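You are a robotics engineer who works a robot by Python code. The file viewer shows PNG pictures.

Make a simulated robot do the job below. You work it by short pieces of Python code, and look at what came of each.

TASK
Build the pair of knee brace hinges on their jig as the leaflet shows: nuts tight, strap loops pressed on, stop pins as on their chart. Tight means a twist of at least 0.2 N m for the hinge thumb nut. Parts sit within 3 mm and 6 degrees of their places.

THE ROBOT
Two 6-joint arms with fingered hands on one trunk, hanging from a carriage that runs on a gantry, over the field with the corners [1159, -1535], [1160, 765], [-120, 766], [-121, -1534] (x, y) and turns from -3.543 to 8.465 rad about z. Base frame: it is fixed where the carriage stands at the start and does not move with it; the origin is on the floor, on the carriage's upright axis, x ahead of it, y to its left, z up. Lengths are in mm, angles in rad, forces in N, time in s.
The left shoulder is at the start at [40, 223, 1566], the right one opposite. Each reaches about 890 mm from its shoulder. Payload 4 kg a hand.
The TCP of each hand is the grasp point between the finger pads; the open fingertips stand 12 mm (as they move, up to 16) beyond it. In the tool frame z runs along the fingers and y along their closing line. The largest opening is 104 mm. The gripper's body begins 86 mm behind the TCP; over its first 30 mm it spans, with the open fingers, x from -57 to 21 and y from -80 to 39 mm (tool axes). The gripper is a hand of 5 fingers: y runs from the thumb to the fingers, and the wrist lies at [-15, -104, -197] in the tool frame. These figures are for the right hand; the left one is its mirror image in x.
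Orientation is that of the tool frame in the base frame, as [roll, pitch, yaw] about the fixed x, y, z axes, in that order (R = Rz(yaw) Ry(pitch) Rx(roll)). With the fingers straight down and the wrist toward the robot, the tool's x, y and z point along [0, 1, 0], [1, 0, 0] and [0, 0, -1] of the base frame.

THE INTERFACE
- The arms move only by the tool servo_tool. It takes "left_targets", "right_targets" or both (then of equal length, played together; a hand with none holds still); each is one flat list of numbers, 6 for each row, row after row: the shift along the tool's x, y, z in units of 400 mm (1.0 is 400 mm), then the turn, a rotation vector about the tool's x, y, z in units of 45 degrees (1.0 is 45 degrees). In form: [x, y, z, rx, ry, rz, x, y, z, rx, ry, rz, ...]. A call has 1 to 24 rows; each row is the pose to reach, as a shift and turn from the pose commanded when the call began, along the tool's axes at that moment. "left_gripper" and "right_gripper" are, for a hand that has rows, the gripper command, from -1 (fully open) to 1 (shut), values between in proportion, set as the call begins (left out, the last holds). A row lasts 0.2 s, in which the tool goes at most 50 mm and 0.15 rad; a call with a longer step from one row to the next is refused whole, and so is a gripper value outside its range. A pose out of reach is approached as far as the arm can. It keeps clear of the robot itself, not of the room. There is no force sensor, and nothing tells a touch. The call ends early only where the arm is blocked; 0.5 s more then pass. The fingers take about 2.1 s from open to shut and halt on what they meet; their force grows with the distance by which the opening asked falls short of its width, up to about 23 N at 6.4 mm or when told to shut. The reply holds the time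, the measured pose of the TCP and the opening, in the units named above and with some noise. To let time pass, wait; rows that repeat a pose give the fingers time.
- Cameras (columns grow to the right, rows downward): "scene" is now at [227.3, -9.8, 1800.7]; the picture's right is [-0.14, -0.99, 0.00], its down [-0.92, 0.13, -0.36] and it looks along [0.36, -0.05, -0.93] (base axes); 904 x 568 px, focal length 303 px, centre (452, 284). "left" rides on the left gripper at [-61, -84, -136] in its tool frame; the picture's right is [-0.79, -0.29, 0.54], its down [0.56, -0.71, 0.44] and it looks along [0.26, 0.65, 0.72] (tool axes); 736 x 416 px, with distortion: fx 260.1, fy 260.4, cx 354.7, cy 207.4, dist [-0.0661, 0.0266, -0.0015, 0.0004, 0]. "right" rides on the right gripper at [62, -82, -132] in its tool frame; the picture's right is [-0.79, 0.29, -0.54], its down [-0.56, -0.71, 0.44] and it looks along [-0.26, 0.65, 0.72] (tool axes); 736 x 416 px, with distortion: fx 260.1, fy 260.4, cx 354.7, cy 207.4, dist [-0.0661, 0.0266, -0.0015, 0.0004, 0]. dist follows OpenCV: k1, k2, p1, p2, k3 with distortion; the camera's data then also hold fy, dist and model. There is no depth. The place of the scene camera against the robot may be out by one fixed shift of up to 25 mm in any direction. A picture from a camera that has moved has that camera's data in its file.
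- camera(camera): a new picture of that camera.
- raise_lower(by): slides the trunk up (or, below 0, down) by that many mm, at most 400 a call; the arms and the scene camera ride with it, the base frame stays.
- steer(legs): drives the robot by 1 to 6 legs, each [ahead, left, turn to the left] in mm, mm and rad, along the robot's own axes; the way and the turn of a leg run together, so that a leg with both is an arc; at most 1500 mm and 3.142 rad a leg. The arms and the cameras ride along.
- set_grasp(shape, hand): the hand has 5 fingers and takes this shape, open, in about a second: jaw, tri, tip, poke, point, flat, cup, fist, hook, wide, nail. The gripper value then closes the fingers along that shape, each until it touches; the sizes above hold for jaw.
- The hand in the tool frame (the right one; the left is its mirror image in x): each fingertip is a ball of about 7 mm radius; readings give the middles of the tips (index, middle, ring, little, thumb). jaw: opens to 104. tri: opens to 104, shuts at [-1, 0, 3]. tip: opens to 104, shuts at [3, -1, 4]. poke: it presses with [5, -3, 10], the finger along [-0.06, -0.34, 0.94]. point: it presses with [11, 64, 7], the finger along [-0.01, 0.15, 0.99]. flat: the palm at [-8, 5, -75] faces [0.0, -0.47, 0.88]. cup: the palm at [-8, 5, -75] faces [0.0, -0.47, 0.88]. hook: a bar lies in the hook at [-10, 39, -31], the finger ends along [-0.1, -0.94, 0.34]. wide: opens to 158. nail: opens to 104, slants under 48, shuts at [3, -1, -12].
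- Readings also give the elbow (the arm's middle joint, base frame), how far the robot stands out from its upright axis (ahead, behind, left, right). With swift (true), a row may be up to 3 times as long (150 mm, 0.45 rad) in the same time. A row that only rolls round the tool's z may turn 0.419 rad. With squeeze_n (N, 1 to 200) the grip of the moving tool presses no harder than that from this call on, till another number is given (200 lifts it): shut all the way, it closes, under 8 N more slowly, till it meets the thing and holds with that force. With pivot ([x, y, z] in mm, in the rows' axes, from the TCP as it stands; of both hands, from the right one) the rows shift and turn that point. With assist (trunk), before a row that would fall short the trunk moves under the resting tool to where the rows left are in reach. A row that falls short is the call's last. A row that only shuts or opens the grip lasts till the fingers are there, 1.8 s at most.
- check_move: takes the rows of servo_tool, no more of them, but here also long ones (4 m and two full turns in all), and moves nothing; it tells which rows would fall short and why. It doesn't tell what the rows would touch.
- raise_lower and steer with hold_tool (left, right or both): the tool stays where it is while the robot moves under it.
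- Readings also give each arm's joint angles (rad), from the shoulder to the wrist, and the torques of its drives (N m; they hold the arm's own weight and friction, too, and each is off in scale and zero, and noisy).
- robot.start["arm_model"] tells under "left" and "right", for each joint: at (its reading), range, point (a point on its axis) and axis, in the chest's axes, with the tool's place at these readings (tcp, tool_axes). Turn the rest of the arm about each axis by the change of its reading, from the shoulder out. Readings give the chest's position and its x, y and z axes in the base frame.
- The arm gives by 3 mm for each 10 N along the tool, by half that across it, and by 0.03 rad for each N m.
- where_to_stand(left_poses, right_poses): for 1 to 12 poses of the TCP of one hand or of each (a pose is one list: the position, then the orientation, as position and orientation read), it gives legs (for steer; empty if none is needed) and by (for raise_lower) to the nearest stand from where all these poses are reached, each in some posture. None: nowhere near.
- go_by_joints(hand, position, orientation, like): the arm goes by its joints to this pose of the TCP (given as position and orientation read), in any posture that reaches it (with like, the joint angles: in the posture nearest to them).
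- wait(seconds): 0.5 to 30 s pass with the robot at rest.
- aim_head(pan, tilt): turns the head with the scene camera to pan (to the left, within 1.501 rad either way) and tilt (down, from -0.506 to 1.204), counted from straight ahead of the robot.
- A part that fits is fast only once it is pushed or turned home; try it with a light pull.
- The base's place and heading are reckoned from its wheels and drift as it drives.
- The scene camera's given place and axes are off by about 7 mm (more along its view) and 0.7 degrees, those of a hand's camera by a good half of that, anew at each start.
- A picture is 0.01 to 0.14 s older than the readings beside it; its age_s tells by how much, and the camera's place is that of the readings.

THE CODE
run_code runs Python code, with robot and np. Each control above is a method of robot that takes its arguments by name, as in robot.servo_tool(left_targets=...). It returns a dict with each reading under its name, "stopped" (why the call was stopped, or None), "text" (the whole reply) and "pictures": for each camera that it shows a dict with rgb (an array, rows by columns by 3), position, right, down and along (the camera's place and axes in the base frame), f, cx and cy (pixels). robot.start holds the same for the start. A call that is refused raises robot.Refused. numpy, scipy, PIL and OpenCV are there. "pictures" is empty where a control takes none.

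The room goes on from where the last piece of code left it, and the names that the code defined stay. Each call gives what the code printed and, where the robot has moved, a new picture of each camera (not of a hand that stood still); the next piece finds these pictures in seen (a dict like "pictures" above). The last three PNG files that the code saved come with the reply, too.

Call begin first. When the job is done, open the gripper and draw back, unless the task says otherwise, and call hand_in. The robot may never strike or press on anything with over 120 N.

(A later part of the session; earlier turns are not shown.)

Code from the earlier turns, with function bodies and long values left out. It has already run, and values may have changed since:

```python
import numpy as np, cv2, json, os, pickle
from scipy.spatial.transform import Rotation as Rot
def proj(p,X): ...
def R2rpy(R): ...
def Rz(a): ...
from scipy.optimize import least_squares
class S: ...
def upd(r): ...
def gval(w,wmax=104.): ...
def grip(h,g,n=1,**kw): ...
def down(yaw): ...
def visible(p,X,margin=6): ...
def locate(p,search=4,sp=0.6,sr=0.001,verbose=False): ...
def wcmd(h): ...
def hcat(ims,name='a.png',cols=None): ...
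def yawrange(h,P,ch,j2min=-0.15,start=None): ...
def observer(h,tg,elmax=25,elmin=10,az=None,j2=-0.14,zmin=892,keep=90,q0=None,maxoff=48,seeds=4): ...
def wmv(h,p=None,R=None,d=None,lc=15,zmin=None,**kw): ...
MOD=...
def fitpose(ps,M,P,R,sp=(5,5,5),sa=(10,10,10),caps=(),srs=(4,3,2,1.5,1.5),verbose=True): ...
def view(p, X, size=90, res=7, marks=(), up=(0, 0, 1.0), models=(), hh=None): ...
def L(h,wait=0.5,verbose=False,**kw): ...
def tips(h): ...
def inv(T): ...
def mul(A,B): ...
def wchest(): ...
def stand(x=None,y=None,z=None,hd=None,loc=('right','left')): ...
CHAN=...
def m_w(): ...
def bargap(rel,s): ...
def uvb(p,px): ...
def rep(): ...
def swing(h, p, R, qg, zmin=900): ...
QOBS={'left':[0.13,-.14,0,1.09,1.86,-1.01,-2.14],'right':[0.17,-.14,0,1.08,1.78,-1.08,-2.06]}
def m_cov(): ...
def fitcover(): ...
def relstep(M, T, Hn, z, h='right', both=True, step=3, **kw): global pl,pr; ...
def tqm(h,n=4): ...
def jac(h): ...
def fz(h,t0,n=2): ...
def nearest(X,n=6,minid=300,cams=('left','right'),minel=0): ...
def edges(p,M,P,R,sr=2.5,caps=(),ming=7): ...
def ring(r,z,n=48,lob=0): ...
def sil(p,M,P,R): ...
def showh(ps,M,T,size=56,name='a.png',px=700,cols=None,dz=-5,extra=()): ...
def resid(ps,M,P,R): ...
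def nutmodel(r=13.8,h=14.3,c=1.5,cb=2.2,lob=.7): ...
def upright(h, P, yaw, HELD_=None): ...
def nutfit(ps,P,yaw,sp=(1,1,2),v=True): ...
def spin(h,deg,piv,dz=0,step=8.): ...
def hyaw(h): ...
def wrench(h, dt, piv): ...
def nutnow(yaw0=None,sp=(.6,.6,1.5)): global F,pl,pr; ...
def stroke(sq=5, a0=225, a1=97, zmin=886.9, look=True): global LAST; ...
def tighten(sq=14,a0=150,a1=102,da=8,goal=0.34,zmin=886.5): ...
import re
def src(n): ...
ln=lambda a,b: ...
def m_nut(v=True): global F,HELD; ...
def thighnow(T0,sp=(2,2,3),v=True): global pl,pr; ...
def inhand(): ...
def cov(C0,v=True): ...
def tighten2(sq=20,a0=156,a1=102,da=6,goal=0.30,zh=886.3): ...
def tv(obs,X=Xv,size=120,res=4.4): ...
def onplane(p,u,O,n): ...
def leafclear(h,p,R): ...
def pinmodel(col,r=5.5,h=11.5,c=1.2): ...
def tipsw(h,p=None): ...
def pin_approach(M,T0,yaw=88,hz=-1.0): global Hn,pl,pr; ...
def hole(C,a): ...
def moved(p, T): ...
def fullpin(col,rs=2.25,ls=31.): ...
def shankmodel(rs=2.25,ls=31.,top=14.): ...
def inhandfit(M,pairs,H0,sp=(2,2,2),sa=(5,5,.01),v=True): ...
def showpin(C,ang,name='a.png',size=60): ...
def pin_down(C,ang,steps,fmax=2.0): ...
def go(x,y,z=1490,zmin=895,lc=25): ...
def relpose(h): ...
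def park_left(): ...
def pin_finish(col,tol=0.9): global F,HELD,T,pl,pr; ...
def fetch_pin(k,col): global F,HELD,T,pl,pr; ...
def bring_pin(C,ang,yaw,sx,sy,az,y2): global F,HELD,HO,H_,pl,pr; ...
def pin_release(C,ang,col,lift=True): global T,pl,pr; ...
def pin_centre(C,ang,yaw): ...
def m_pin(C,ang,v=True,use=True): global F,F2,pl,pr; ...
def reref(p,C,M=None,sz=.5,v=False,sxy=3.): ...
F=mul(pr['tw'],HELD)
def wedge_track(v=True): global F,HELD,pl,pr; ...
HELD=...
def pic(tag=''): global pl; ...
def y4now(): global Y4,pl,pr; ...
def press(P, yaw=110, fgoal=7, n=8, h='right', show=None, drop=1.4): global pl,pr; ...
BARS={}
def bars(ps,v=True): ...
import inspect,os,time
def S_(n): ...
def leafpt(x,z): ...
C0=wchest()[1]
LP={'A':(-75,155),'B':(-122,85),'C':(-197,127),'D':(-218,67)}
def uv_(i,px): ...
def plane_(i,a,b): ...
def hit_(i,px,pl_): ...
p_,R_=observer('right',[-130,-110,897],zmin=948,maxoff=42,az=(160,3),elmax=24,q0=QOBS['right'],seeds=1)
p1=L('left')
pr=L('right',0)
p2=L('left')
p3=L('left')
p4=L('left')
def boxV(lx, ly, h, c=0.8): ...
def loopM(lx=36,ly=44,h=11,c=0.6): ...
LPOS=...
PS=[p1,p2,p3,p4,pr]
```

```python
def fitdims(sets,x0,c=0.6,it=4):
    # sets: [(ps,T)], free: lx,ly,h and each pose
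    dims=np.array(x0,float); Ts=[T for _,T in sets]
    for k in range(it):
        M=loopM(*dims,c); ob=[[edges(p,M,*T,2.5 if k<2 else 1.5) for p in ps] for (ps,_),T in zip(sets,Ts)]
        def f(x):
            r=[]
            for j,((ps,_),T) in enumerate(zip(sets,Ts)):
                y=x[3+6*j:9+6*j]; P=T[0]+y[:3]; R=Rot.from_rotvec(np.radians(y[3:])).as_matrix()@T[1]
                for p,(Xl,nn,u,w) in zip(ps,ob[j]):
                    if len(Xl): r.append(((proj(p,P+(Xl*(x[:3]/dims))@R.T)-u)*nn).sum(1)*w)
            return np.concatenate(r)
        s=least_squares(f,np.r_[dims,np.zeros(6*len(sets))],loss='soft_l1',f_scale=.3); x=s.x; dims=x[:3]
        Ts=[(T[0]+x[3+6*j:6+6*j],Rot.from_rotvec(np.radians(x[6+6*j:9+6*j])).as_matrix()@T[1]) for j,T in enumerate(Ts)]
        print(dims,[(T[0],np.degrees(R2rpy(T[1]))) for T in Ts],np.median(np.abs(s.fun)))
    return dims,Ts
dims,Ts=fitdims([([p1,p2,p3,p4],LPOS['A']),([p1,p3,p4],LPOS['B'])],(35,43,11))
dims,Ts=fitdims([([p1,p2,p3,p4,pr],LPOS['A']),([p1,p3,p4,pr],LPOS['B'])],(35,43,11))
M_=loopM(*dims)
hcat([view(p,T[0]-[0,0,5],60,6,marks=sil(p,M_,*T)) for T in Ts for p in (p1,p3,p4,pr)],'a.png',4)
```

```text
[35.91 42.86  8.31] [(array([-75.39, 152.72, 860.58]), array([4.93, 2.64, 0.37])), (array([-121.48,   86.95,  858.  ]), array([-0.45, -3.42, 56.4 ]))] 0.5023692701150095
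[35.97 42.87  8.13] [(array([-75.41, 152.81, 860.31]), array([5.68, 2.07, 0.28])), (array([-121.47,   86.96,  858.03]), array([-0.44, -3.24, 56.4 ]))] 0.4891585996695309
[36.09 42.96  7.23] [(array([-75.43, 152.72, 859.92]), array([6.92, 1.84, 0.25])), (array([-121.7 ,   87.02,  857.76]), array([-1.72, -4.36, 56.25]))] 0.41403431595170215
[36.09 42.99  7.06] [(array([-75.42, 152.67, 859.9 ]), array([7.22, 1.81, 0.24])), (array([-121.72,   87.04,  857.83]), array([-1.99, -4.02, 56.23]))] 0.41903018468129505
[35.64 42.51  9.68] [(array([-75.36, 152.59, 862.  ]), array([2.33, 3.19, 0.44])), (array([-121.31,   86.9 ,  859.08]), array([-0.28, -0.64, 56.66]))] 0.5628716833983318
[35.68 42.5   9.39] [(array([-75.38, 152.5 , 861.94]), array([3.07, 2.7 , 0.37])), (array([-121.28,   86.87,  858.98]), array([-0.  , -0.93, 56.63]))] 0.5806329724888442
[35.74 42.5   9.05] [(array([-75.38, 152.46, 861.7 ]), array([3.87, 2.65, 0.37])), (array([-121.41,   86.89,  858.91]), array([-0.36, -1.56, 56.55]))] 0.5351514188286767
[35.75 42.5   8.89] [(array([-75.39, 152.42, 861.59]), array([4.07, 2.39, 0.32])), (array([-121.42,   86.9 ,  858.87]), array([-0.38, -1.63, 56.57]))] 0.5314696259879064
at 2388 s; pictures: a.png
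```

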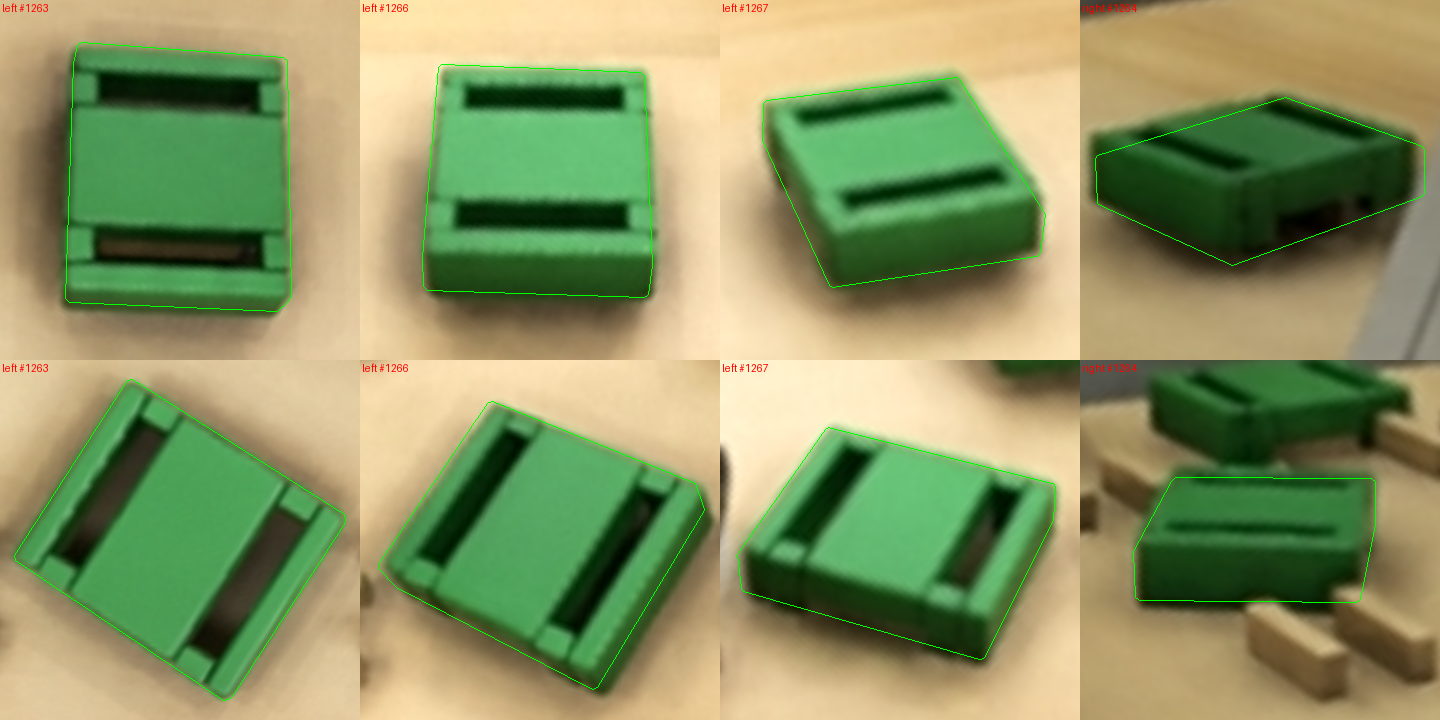

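```python
def loopM(lx=36,ly=42,h=11,c=0.8,chan='darkR'): return dict(V=[boxV(lx,ly,h,c)],chan=chan,ming=12,gfull=35)
LPOS['A']=(np.array([-75.3,152.7,862.7]),Rz(0.3)); LPOS['B']=(np.array([-121.2,86.8,858.8]),Rz(56.6))
dims,Ts=fitdims([([p1,p2,p3,p4],LPOS['A']),([p1,p3,p4],LPOS['B'])],(35,42,11),c=.8)
dims,Ts=fitdims([([p1,p2,p3,p4,pr],LPOS['A']),([p1,p3,p4,pr],LPOS['B'])],(35,42,11),c=.8)
M_=loopM(*dims)
hcat([view(p,T[0]-[0,0,5],60,6,marks=sil(p,M_,*T)) for T in Ts for p in (p1,p3,p4,pr)],'a.png',4)
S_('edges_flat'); print({k:(v if k!='E' else v.shape) for k,v in MOD['calf'].items()})
```

```text
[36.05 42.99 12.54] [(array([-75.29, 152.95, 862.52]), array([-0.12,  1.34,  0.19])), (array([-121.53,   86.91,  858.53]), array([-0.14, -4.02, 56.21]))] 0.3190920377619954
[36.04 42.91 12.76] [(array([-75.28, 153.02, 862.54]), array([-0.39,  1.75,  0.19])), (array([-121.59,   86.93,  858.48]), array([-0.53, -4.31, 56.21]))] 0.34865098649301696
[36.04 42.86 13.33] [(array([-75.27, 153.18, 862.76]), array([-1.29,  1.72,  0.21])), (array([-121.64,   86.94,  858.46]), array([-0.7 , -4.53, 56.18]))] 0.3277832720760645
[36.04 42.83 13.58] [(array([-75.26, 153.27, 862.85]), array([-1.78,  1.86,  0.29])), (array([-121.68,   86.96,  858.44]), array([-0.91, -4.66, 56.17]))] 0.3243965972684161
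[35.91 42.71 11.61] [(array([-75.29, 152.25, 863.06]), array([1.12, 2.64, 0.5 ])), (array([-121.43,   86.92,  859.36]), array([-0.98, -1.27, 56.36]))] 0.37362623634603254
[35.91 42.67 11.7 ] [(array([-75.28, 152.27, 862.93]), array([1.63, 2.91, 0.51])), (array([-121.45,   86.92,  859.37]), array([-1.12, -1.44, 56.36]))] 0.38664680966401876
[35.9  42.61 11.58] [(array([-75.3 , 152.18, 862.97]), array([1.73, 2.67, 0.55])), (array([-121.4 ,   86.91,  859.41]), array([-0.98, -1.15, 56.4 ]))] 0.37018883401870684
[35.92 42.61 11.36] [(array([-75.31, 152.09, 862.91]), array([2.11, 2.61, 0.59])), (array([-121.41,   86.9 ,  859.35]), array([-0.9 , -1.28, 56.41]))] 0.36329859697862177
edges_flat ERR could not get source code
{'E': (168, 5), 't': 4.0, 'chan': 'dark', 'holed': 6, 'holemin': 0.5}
at 2388 s; pictures: a.png
```

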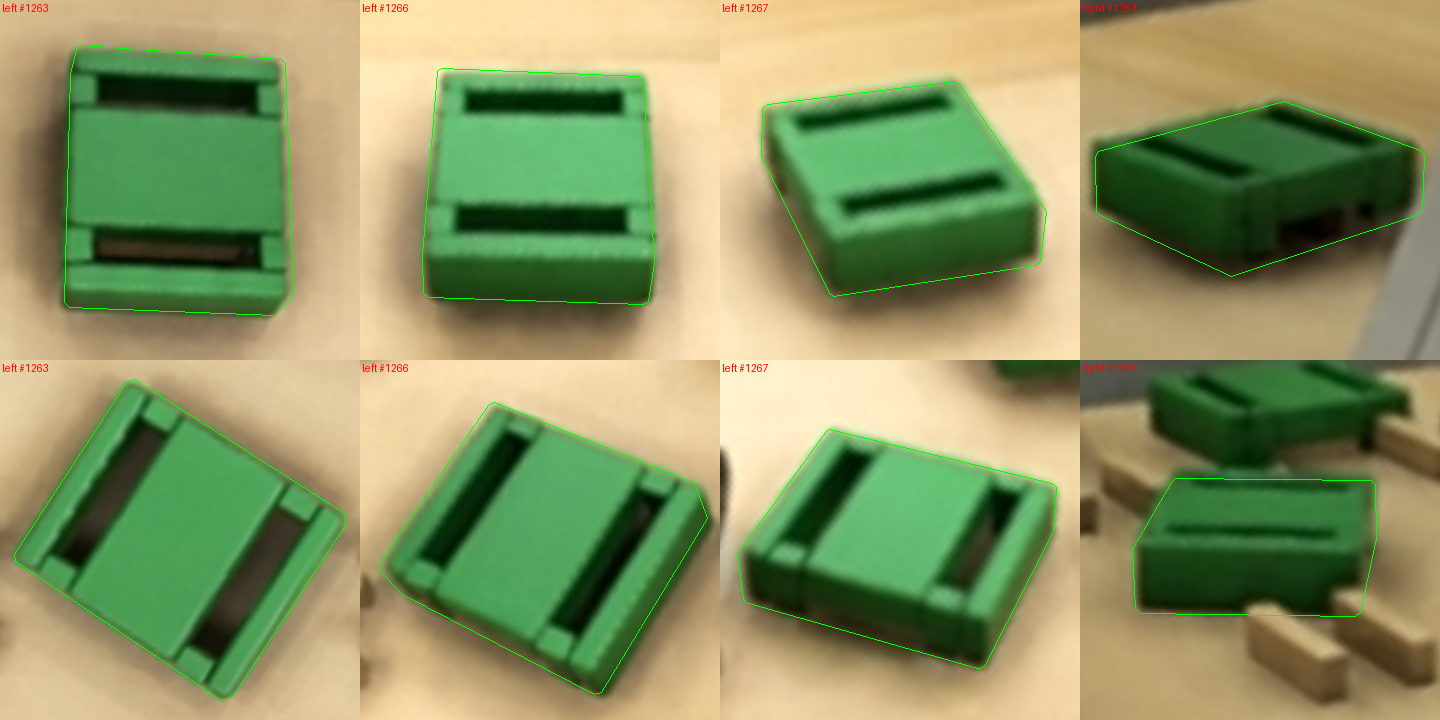

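```python
MOD['loop']=loopM(36,42.8,12)
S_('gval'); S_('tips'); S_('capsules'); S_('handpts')
wmv('left',[-100,100,915],down(90),zmin=885)
wmv('left',[-75.3,152.7,905],down(90),zmin=880)
for w in (43,60):
    grip('left',gval(w),n=8); print(w,S.r['left_width']); print(tips('left'))
pl=L('left'); pr=L('right',0)
T=fitpose([pl],MOD['loop'],*LPOS['A'],sp=(3,3,.3),sa=(.2,.2,3))
showh([pl,pr],MOD['loop'],T,size=110)
```

```text
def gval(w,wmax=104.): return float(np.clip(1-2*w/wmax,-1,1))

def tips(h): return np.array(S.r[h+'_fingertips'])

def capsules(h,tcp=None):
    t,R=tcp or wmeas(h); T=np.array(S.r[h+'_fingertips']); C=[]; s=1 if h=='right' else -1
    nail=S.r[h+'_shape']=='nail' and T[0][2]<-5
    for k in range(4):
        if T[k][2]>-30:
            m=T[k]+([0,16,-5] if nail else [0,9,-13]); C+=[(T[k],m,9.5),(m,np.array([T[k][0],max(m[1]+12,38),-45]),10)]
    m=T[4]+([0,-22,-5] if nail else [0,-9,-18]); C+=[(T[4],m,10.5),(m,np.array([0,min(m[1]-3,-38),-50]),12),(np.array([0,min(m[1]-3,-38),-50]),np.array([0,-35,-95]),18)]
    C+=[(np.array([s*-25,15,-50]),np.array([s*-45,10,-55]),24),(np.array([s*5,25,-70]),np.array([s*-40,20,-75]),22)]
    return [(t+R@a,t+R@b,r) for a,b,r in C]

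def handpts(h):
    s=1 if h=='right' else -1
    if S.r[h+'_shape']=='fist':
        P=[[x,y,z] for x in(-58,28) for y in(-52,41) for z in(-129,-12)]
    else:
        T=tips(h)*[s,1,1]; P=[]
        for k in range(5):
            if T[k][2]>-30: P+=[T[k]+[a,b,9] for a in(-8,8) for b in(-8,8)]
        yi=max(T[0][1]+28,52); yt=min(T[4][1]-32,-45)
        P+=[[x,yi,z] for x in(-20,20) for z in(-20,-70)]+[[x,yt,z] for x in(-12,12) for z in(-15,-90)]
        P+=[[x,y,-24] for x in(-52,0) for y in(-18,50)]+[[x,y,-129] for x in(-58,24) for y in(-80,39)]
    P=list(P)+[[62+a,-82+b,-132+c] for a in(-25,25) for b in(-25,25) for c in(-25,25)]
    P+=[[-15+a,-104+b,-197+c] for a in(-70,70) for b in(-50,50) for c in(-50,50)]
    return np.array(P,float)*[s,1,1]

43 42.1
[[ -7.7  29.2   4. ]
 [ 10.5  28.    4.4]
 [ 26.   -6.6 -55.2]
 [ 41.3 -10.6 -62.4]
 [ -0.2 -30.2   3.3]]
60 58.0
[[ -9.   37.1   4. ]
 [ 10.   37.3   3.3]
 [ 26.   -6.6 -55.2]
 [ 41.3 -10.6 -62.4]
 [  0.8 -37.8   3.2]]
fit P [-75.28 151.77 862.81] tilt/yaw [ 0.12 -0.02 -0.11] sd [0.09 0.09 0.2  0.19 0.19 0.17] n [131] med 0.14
at 2396 s; pictures: scene, left, a.png
```

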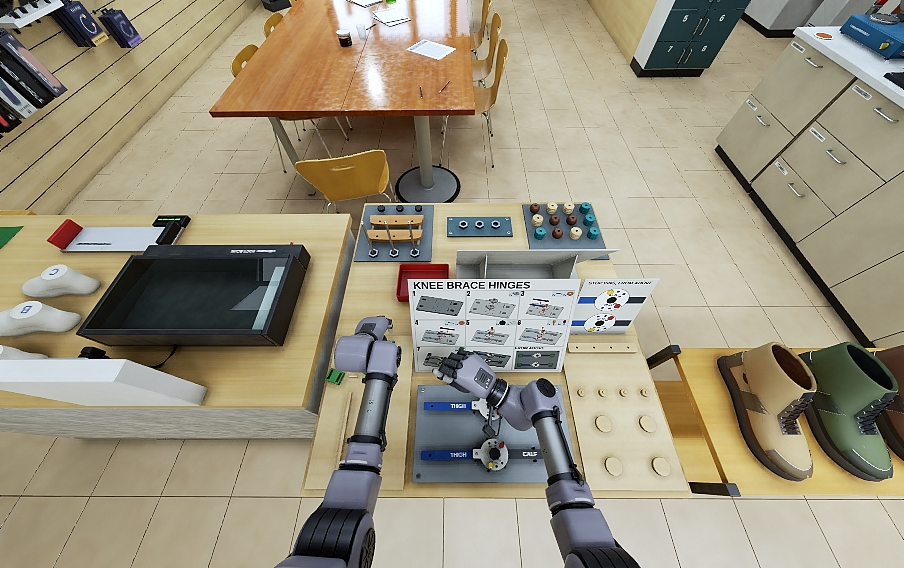

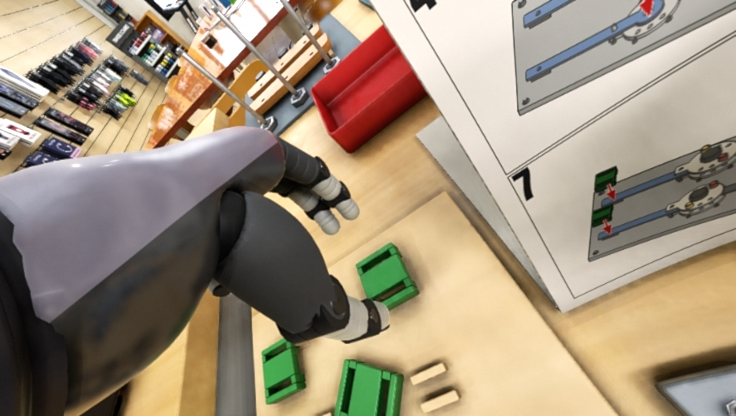

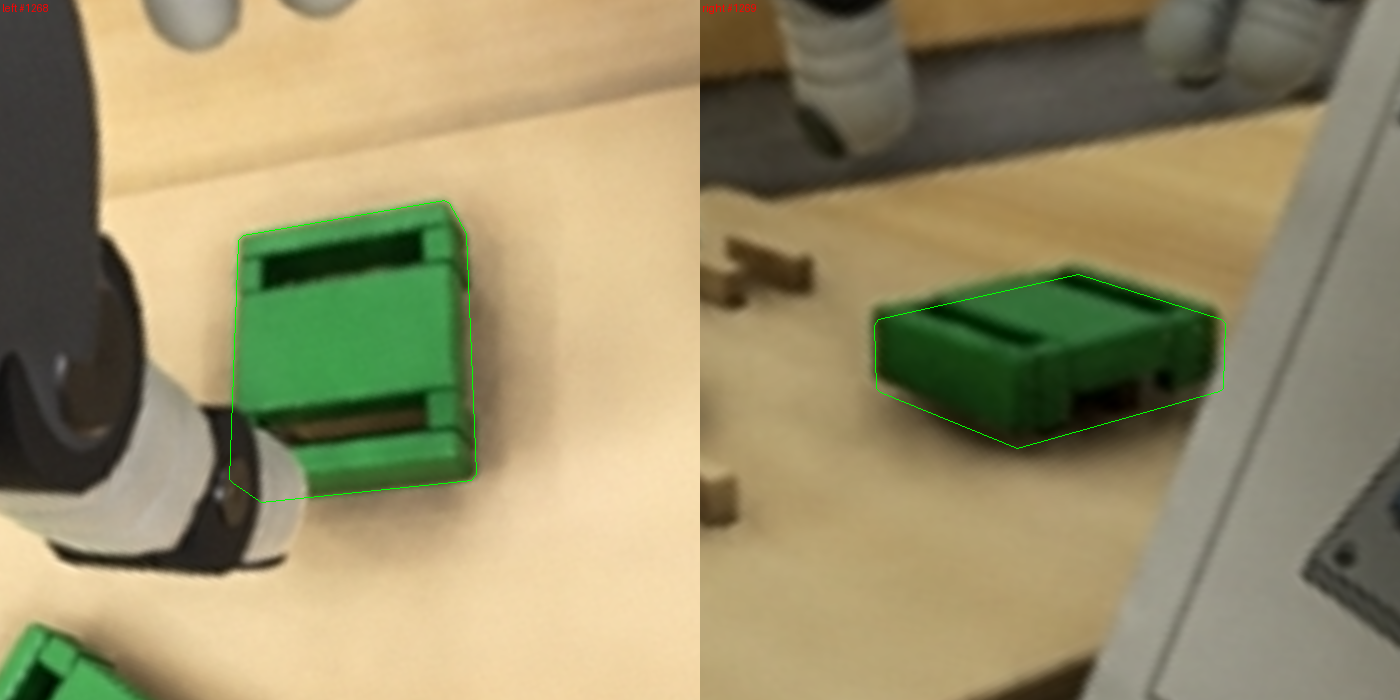

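```python
LM=MOD['loop']
HL=np.array([0.6,-0.7,0.])
def loopdown(T,yaw,zs,ztop,show='a.png'):
    # bring the open left hand down round the loop; zs: TCP heights
    global pl,pr
    t0=None
    for k,z in enumerate(zs):
        Rh=down(yaw); P=T[0]-Rh@HL; P[2]=z
        wmv('left',P,Rh,step=12 if k==0 else 4); pl=L('left'); 
        T=fitpose([pl],LM,np.r_[T[0][:2],ztop],T[1],sp=(3,3,.2),sa=(.2,.2,3),verbose=False); rel=mul(inv(pl['tw']),T)
        if t0 is None: t0=tqm('left',2); f=np.zeros(3)
        else: f=fz('left',t0,2)[0]
        print(' z',z,'loop',T[0],'yaw %.1f'%np.degrees(R2rpy(T[1]))[2],'in hand',rel[0],'lm',pl['nlm'],'f',f)
        if f[2]>2.5: break
    pr=L('right',0); showh([pl,pr],LM,T,size=100,name=show); return T
TA=loopdown(T,90,[878,868,864.5,862.5],863.)
```

```text
z 878 loop [-76.31 153.41 862.76] yaw -0.0 in hand [ 1.09  0.37 14.97] lm 0 f [0. 0. 0.]
 z 868 loop [-75.86 152.48 862.51] yaw -0.1 in hand [ 0.36 -1.79  3.52] lm 0 f [ 0.02 -0.32  0.51]
 z 864.5 loop [-76.69 152.75 862.95] yaw -0.2 in hand [ 1.79 -0.42  1.28] lm 0 f [-0.2   0.48 -0.39]
 z 862.5 loop [-75.82 152.41 862.71] yaw -0.2 in hand [ 0.62 -1.58 -1.88] lm 0 f [ 0.02 -0.68  1.26]
at 2405 s; pictures: scene, left, a.png
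```

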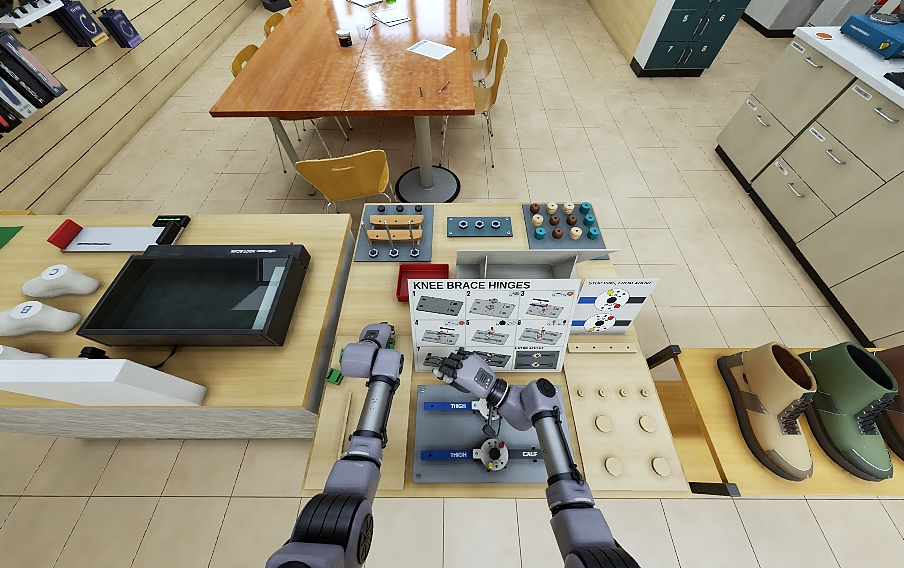

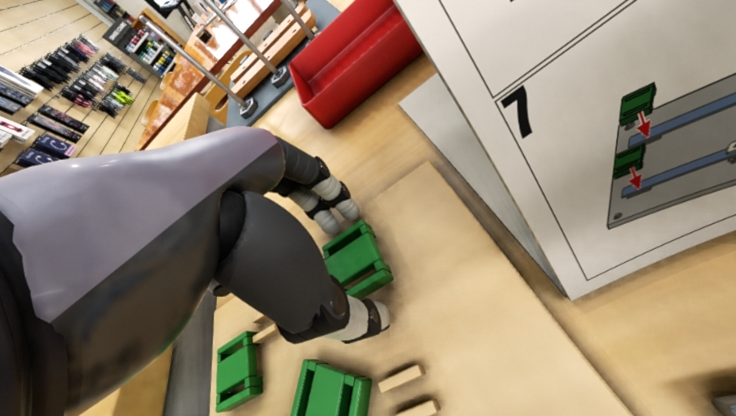

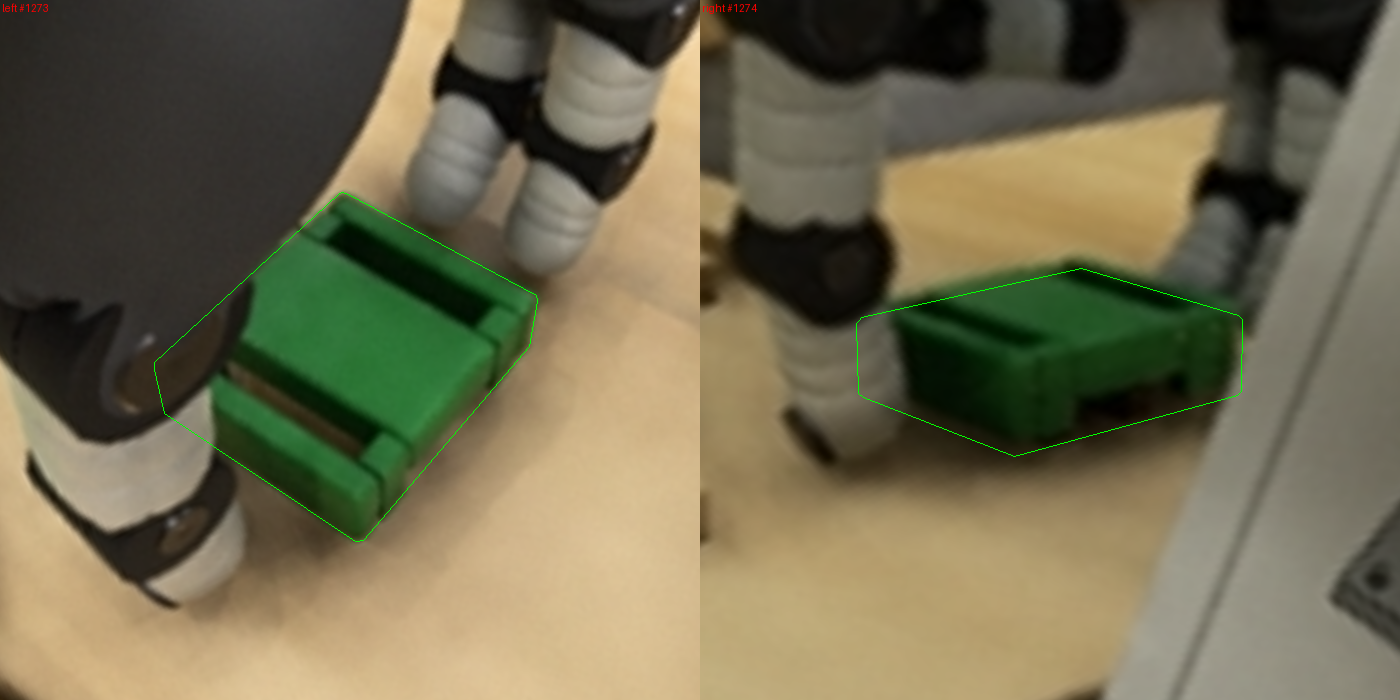

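```python
def loopgrip(T,sq=4,up=35):
    global HELD,F,pl,pr
    grip('left',1,n=1,squeeze_n=sq); upd(robot.wait(seconds=0.6)); print('width',S.r['left_width'],tips('left')[[0,1,4]].tolist())
    pl=L('left',0); T=fitpose([pl],LM,*T,sp=(3,3,.3),sa=(1,1,4),verbose=False); HELD=mul(inv(pl['tw']),T); print(' held',HELD[0],np.degrees(R2rpy(down(90)@HELD[1])))
    wmv('left',d=[0,0,10],step=4); wmv('left',d=[0,0,up-10],step=8)
    pl=L('left'); pr=L('right',0); F=fitpose([pl],LM,*mul(pl['tw'],HELD),sp=(2,2,1),sa=(3,3,4),verbose=False); HELD=mul(inv(pl['tw']),F)
    print(' held',HELD[0],np.degrees(R2rpy(down(90)@HELD[1])),'width',S.r['left_width']); showh([pl,pr],LM,F,size=100)
loopgrip(TA)
```

```text
width 38.6 [[-7.9, 25.8, 3.9], [9.8, 26.2, 3.8], [0.2, -28.3, 2.9]]
 held [ 1.11 -0.45 -1.74] [ 0.02 -1.42 -0.02]
 held [ 1.92 -0.69 -1.7 ] [-0.07 -3.75 -1.91] width 37.1
at 2410 s; pictures: scene, left, a.png
```

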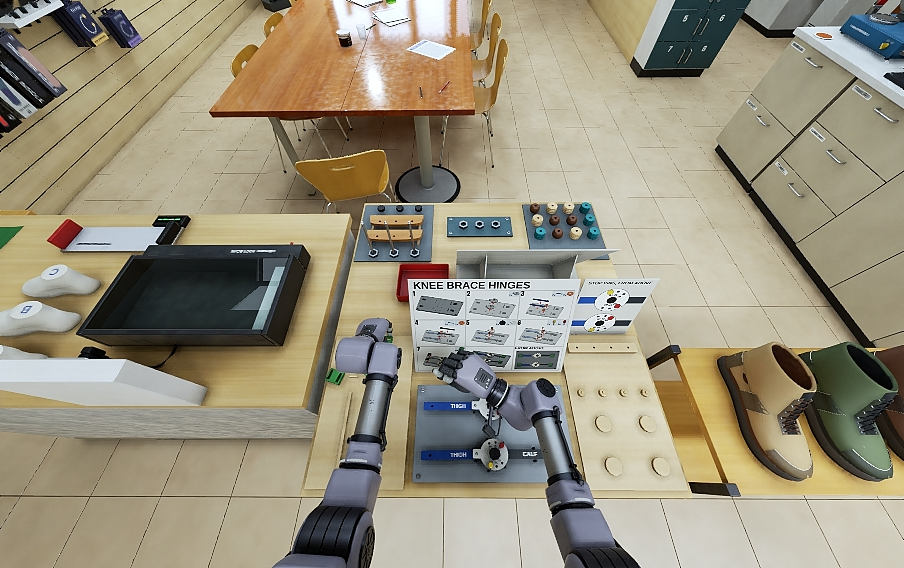

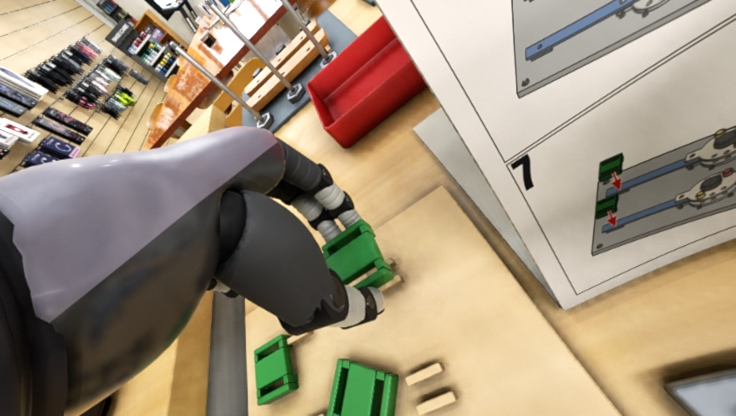

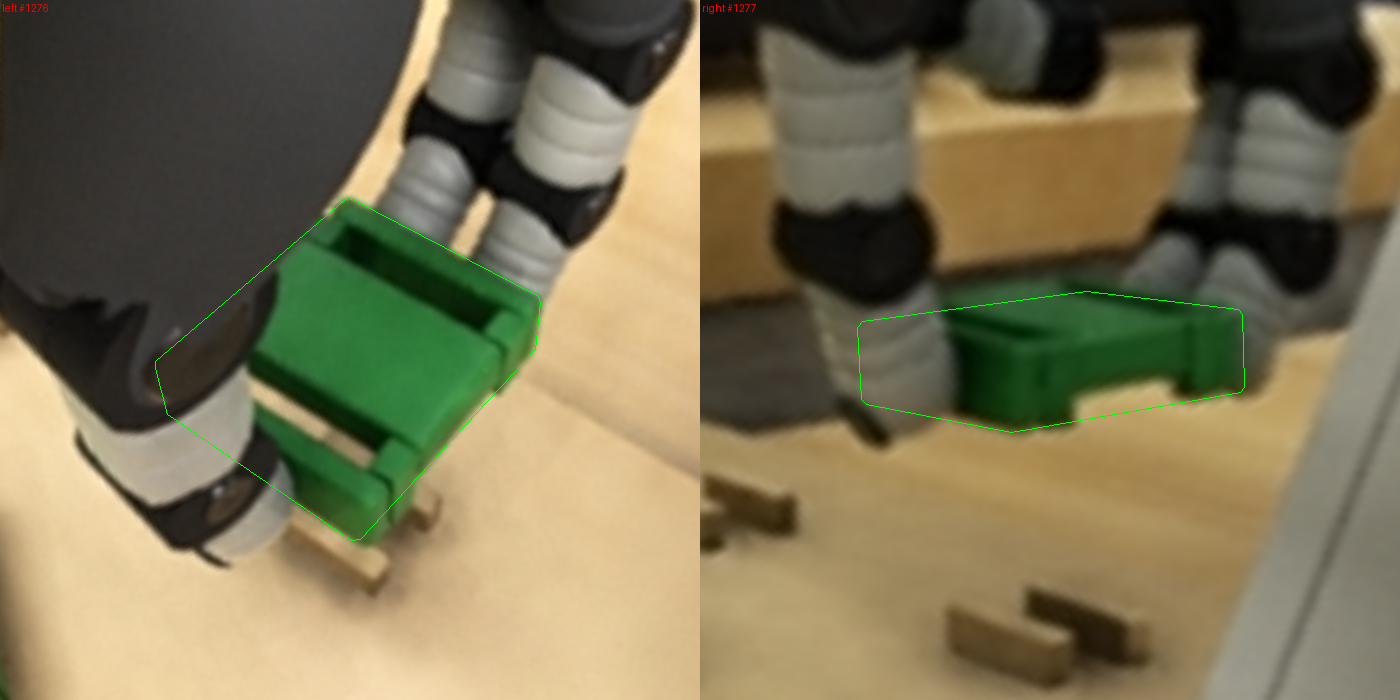

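```python
wmv('left',[-85,100,930],down(85))
print(yawrange('left',[-40,-30,975],wchest()))
wmv('left',[-45,-30,978],down(80)); pl=L('left'); pr=L('right',0)
F=fitpose([pl],LM,*mul(pl['tw'],HELD),sp=(2,2,1),sa=(3,3,4)); print(mul(inv(pl['tw']),F)[0],S.r['left_width'],pr['position'])
showh([pl,pr],LM,F,size=80)
```

```text
[[-21, 59]]
left hand would fall short: row 4 (row 4: the arm would meet the robot's body; short by 20.0 mm and 0.017 rad; the last pose is in reach with the trunk moved by 50.0 mm; with assist the robot looks for a place from which the rows are in reach)
left fingertips at the last pose, as now bent (base frame): [[-30.0, -8.0, 973.0], [-48.0, -5.0, 973.0], [-70.0, -32.0, 1039.0], [-87.0, -32.0, 1045.0], [-48.0, -60.0, 974.0]]
Traceback (most recent call last):
  File "code296", line 3, in <module>
    wmv('left',[-45,-30,978],down(80)); pl=L('left'); pr=L('right',0)
    ~~~^^^^^^^^^^^^^^^^^^^^^^^^^^^^^^^
RuntimeError: would fall short
at 2411 s; pictures: scene, left
```

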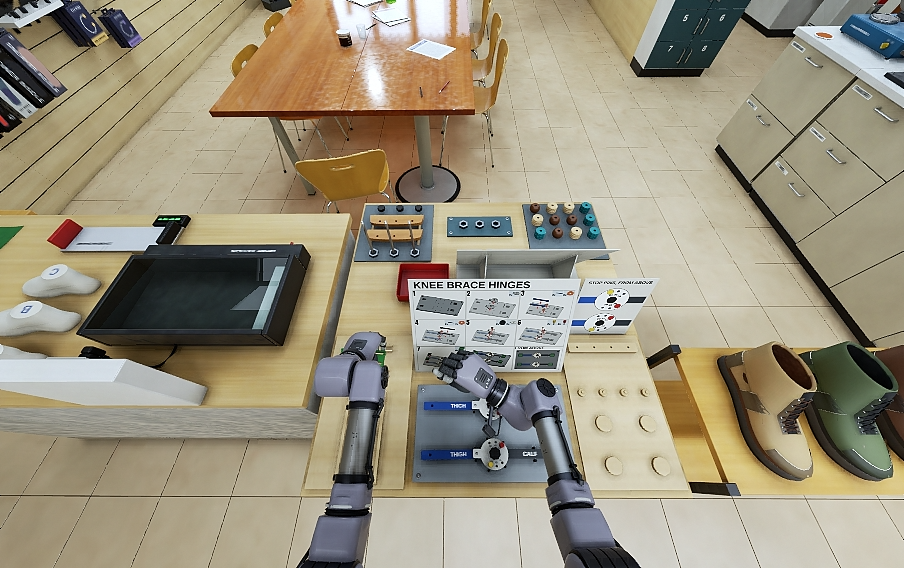

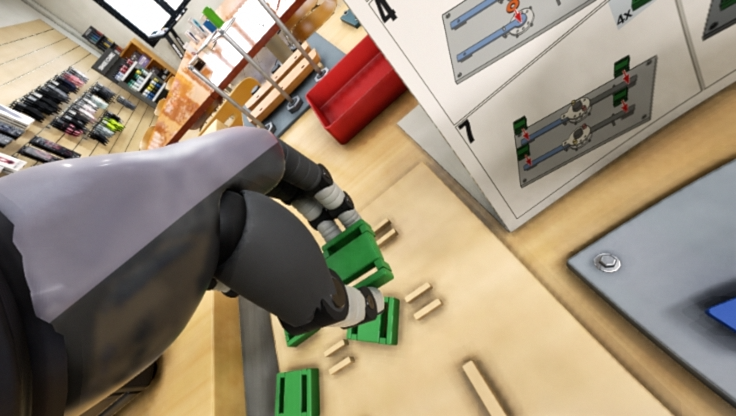

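```python
wmv('left',[-95,10,980],down(74)); pl=L('left'); pr=L('right',0)
F=fitpose([pl],LM,*mul(pl['tw'],HELD),sp=(2,2,1),sa=(3,3,4)); print(mul(inv(pl['tw']),F)[0],S.r['left_width'],pr['position'])
showh([pl,pr],LM,F,size=80)
for stp in ((300,-520),(330,-500),(360,-470),(390,-440)):
    ch=(np.array([stp[0],stp[1],1490.]),C0)
    print(stp,[yawrange('left',[62,y,z],ch) for y in(-12,-126) for z in(868,920)])
```

```text
fit P [-93.39  10.56 978.98] tilt/yaw [  1.57  -1.43 -15.45] sd [0.15 0.35 0.63 0.84 0.91 0.27] n [77] med 0.33
[ 1.39 -0.21 -0.06] 37.1 [195.3  -75.87 966.26]
(300, -520) [[[-1, 119]], [[-31, 109]], [[-81, 99]], [[-31, 99]]]
(330, -500) [[[-11, 139]], [[-41, 129], [229, 239]], [[-81, 119], [239, 249]], [[-31, 109]]]
(360, -470) [[[-31, 229]], [[-81, 169], [189, 259]], [[-81, 149], [219, 259]], [[-31, 139], [229, 229]]]
(390, -440) [[[-51, 259]], [[-51, 259]], [[-61, 259]], [[-41, 229]]]
at 2412 s; pictures: scene, left, a.png
```

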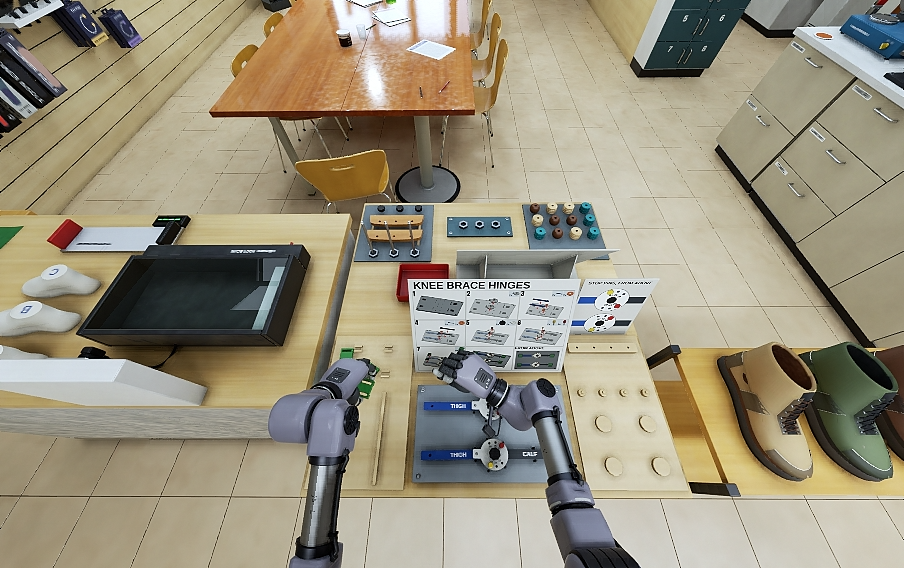

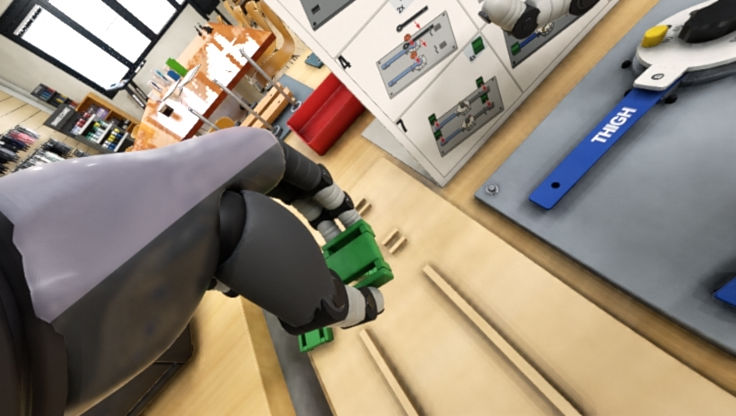

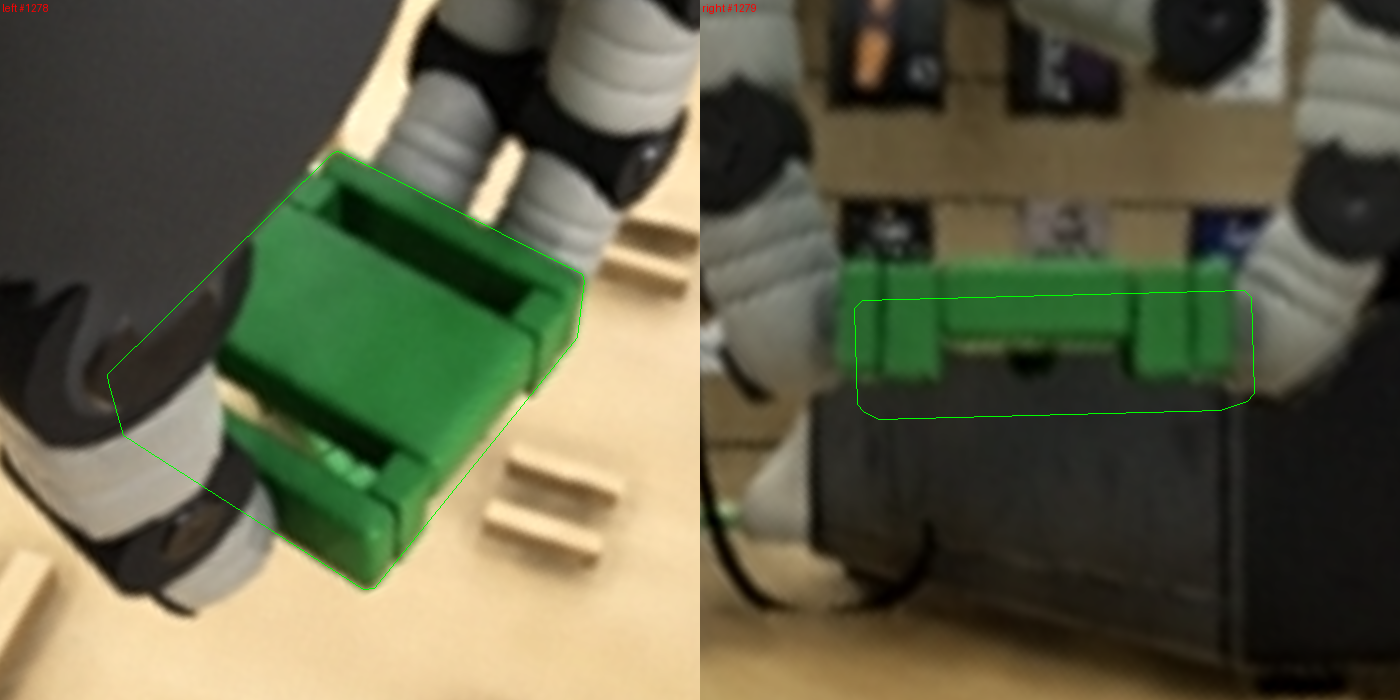

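```python
HELD=(np.array([1.1,-0.5,-1.7]),down(90).T@Rz(-1))
go(330,-500)
wmv('left',[62,-12,915],down(90)); pl=L('left'); pr=L('right',0)
print(pl['nlm'],pr['nlm'],pr['position'],S.r['left_width'])
F=fitpose([pl,pr],LM,*mul(pl['tw'],HELD),sp=(2,2,2),sa=(3,3,4)); HELD=mul(inv(pl['tw']),F); print(HELD[0])
bars([pl,pr])
hcat([view(p,[62,-12,885],130,6,marks=sil(p,LM,*F),models=[(MOD['thigh'],*BARS[('far','thigh')])]) for p in (pl,pr)],'a.png')
```

```text
stand [ 329.76 -501.09 1491.63] hd 89.46
RELOC FAILED
0 0 [ 375.36 -150.88  966.8 ] 38.9
fit P [ 60.77 -12.19 920.16] tilt/yaw [-2.42  5.61 -2.57] sd [0.08 0.17 0.09 0.41 0.28 0.34] n [66, 52] med 0.36
[ 0.92 -0.46 -3.23]
far thigh [220.66 -13.26 865.67] [-0.24  0.27  0.35] hole [ 62.67 -14.23 866.42] n [84, 72]
far calf [221.71 -13.28 869.  ] [-1.94  0.08 -0.73] hole [359.4  -15.03 868.81] n [35, 10]
near thigh [ 220.72 -125.42  864.1 ] [-1.58  0.03 -0.36] hole [  62.72 -124.44  864.17] n [15, 24]
near calf [ 219.08 -125.37  868.33] [-0.59  0.38  0.19] hole [ 356.77 -124.91  867.4 ] n [0, 3]
at 2418 s; pictures: scene, right, left, a.png
```

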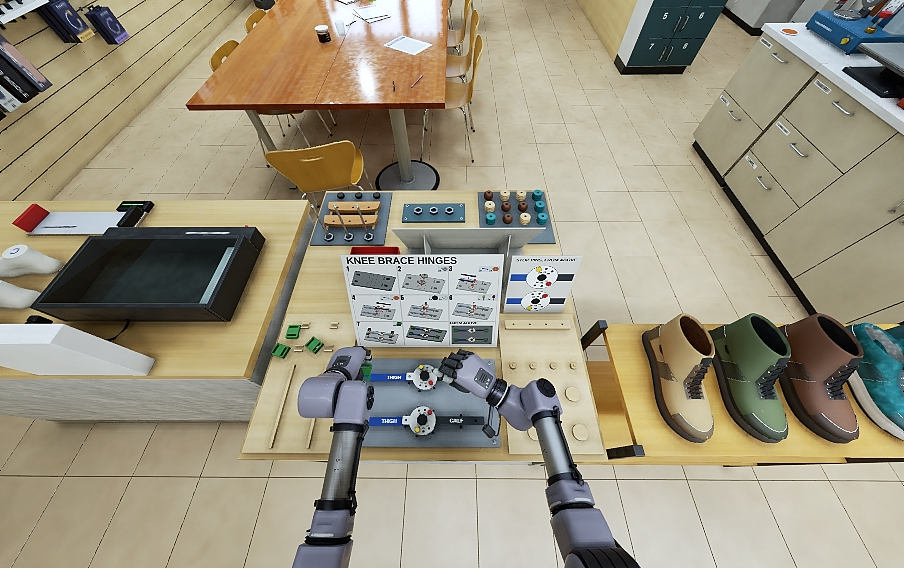

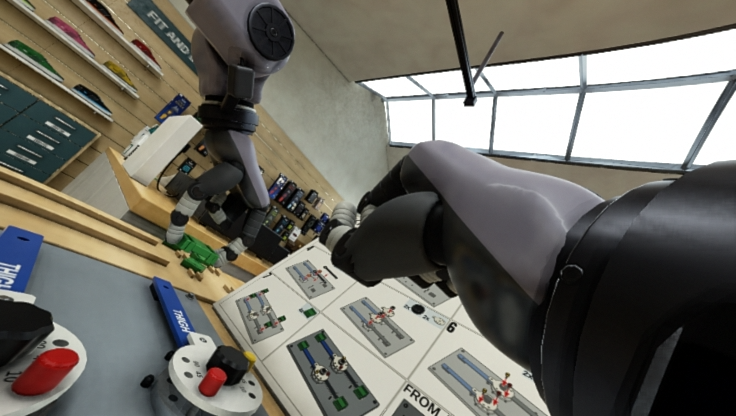

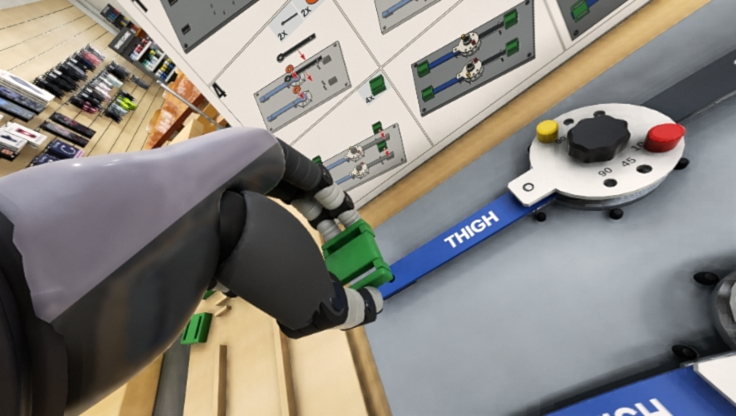

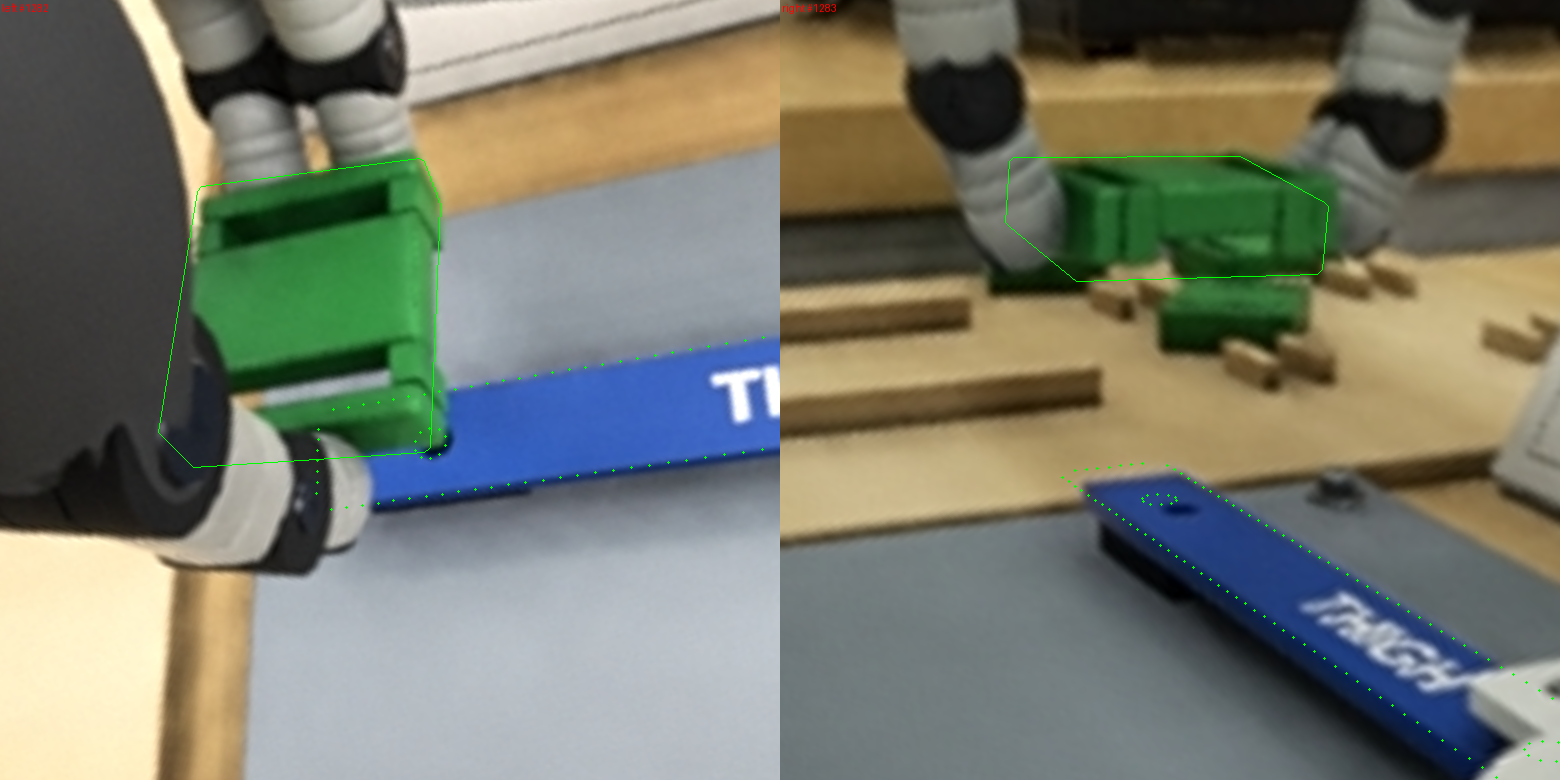

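```python
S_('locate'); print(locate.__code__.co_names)
import glob
for f_ in sorted(glob.glob('/workdir/runs/start0/lib*.py')):
    t=open(f_).read()
    for ln_ in t.split('\n'):
        if re.search(r'\b(LM|HL|LP|PS|Vd|LPOS|dims)\b',ln_): print(os.path.basename(f_),ln_[:200])
print(os.listdir('/workdir/runs/start0'))
```

```text
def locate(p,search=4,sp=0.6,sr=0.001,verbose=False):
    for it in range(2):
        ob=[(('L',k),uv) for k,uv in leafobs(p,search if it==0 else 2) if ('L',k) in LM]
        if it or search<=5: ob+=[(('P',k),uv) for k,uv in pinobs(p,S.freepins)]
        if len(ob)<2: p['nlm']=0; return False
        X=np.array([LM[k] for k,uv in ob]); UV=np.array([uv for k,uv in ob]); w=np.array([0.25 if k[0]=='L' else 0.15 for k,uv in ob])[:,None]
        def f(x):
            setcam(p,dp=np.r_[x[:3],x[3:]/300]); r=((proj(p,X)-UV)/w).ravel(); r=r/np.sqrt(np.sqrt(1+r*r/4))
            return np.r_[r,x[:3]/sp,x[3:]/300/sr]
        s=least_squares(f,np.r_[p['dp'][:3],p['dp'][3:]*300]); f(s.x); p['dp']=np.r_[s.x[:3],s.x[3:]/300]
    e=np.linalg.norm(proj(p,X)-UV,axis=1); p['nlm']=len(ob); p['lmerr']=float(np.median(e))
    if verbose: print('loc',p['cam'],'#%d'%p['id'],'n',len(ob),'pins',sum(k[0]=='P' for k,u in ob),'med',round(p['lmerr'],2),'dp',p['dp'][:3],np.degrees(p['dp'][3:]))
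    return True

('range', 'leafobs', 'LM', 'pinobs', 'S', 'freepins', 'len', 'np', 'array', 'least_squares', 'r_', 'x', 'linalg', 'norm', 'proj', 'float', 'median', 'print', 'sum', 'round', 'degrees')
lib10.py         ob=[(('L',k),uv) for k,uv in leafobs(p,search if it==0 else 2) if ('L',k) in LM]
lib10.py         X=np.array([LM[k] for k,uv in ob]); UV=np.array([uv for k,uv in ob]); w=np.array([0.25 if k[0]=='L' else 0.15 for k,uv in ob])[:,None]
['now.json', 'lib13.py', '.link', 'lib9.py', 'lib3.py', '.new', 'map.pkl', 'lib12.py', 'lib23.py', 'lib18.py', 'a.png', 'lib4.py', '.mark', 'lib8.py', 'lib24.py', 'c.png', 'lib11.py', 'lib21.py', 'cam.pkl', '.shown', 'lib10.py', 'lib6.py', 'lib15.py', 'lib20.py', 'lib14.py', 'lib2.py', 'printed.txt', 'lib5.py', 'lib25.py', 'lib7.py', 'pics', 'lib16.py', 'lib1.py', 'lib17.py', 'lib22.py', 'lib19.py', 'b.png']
at 2418 s; pictures: none, as the robot has not moved
```

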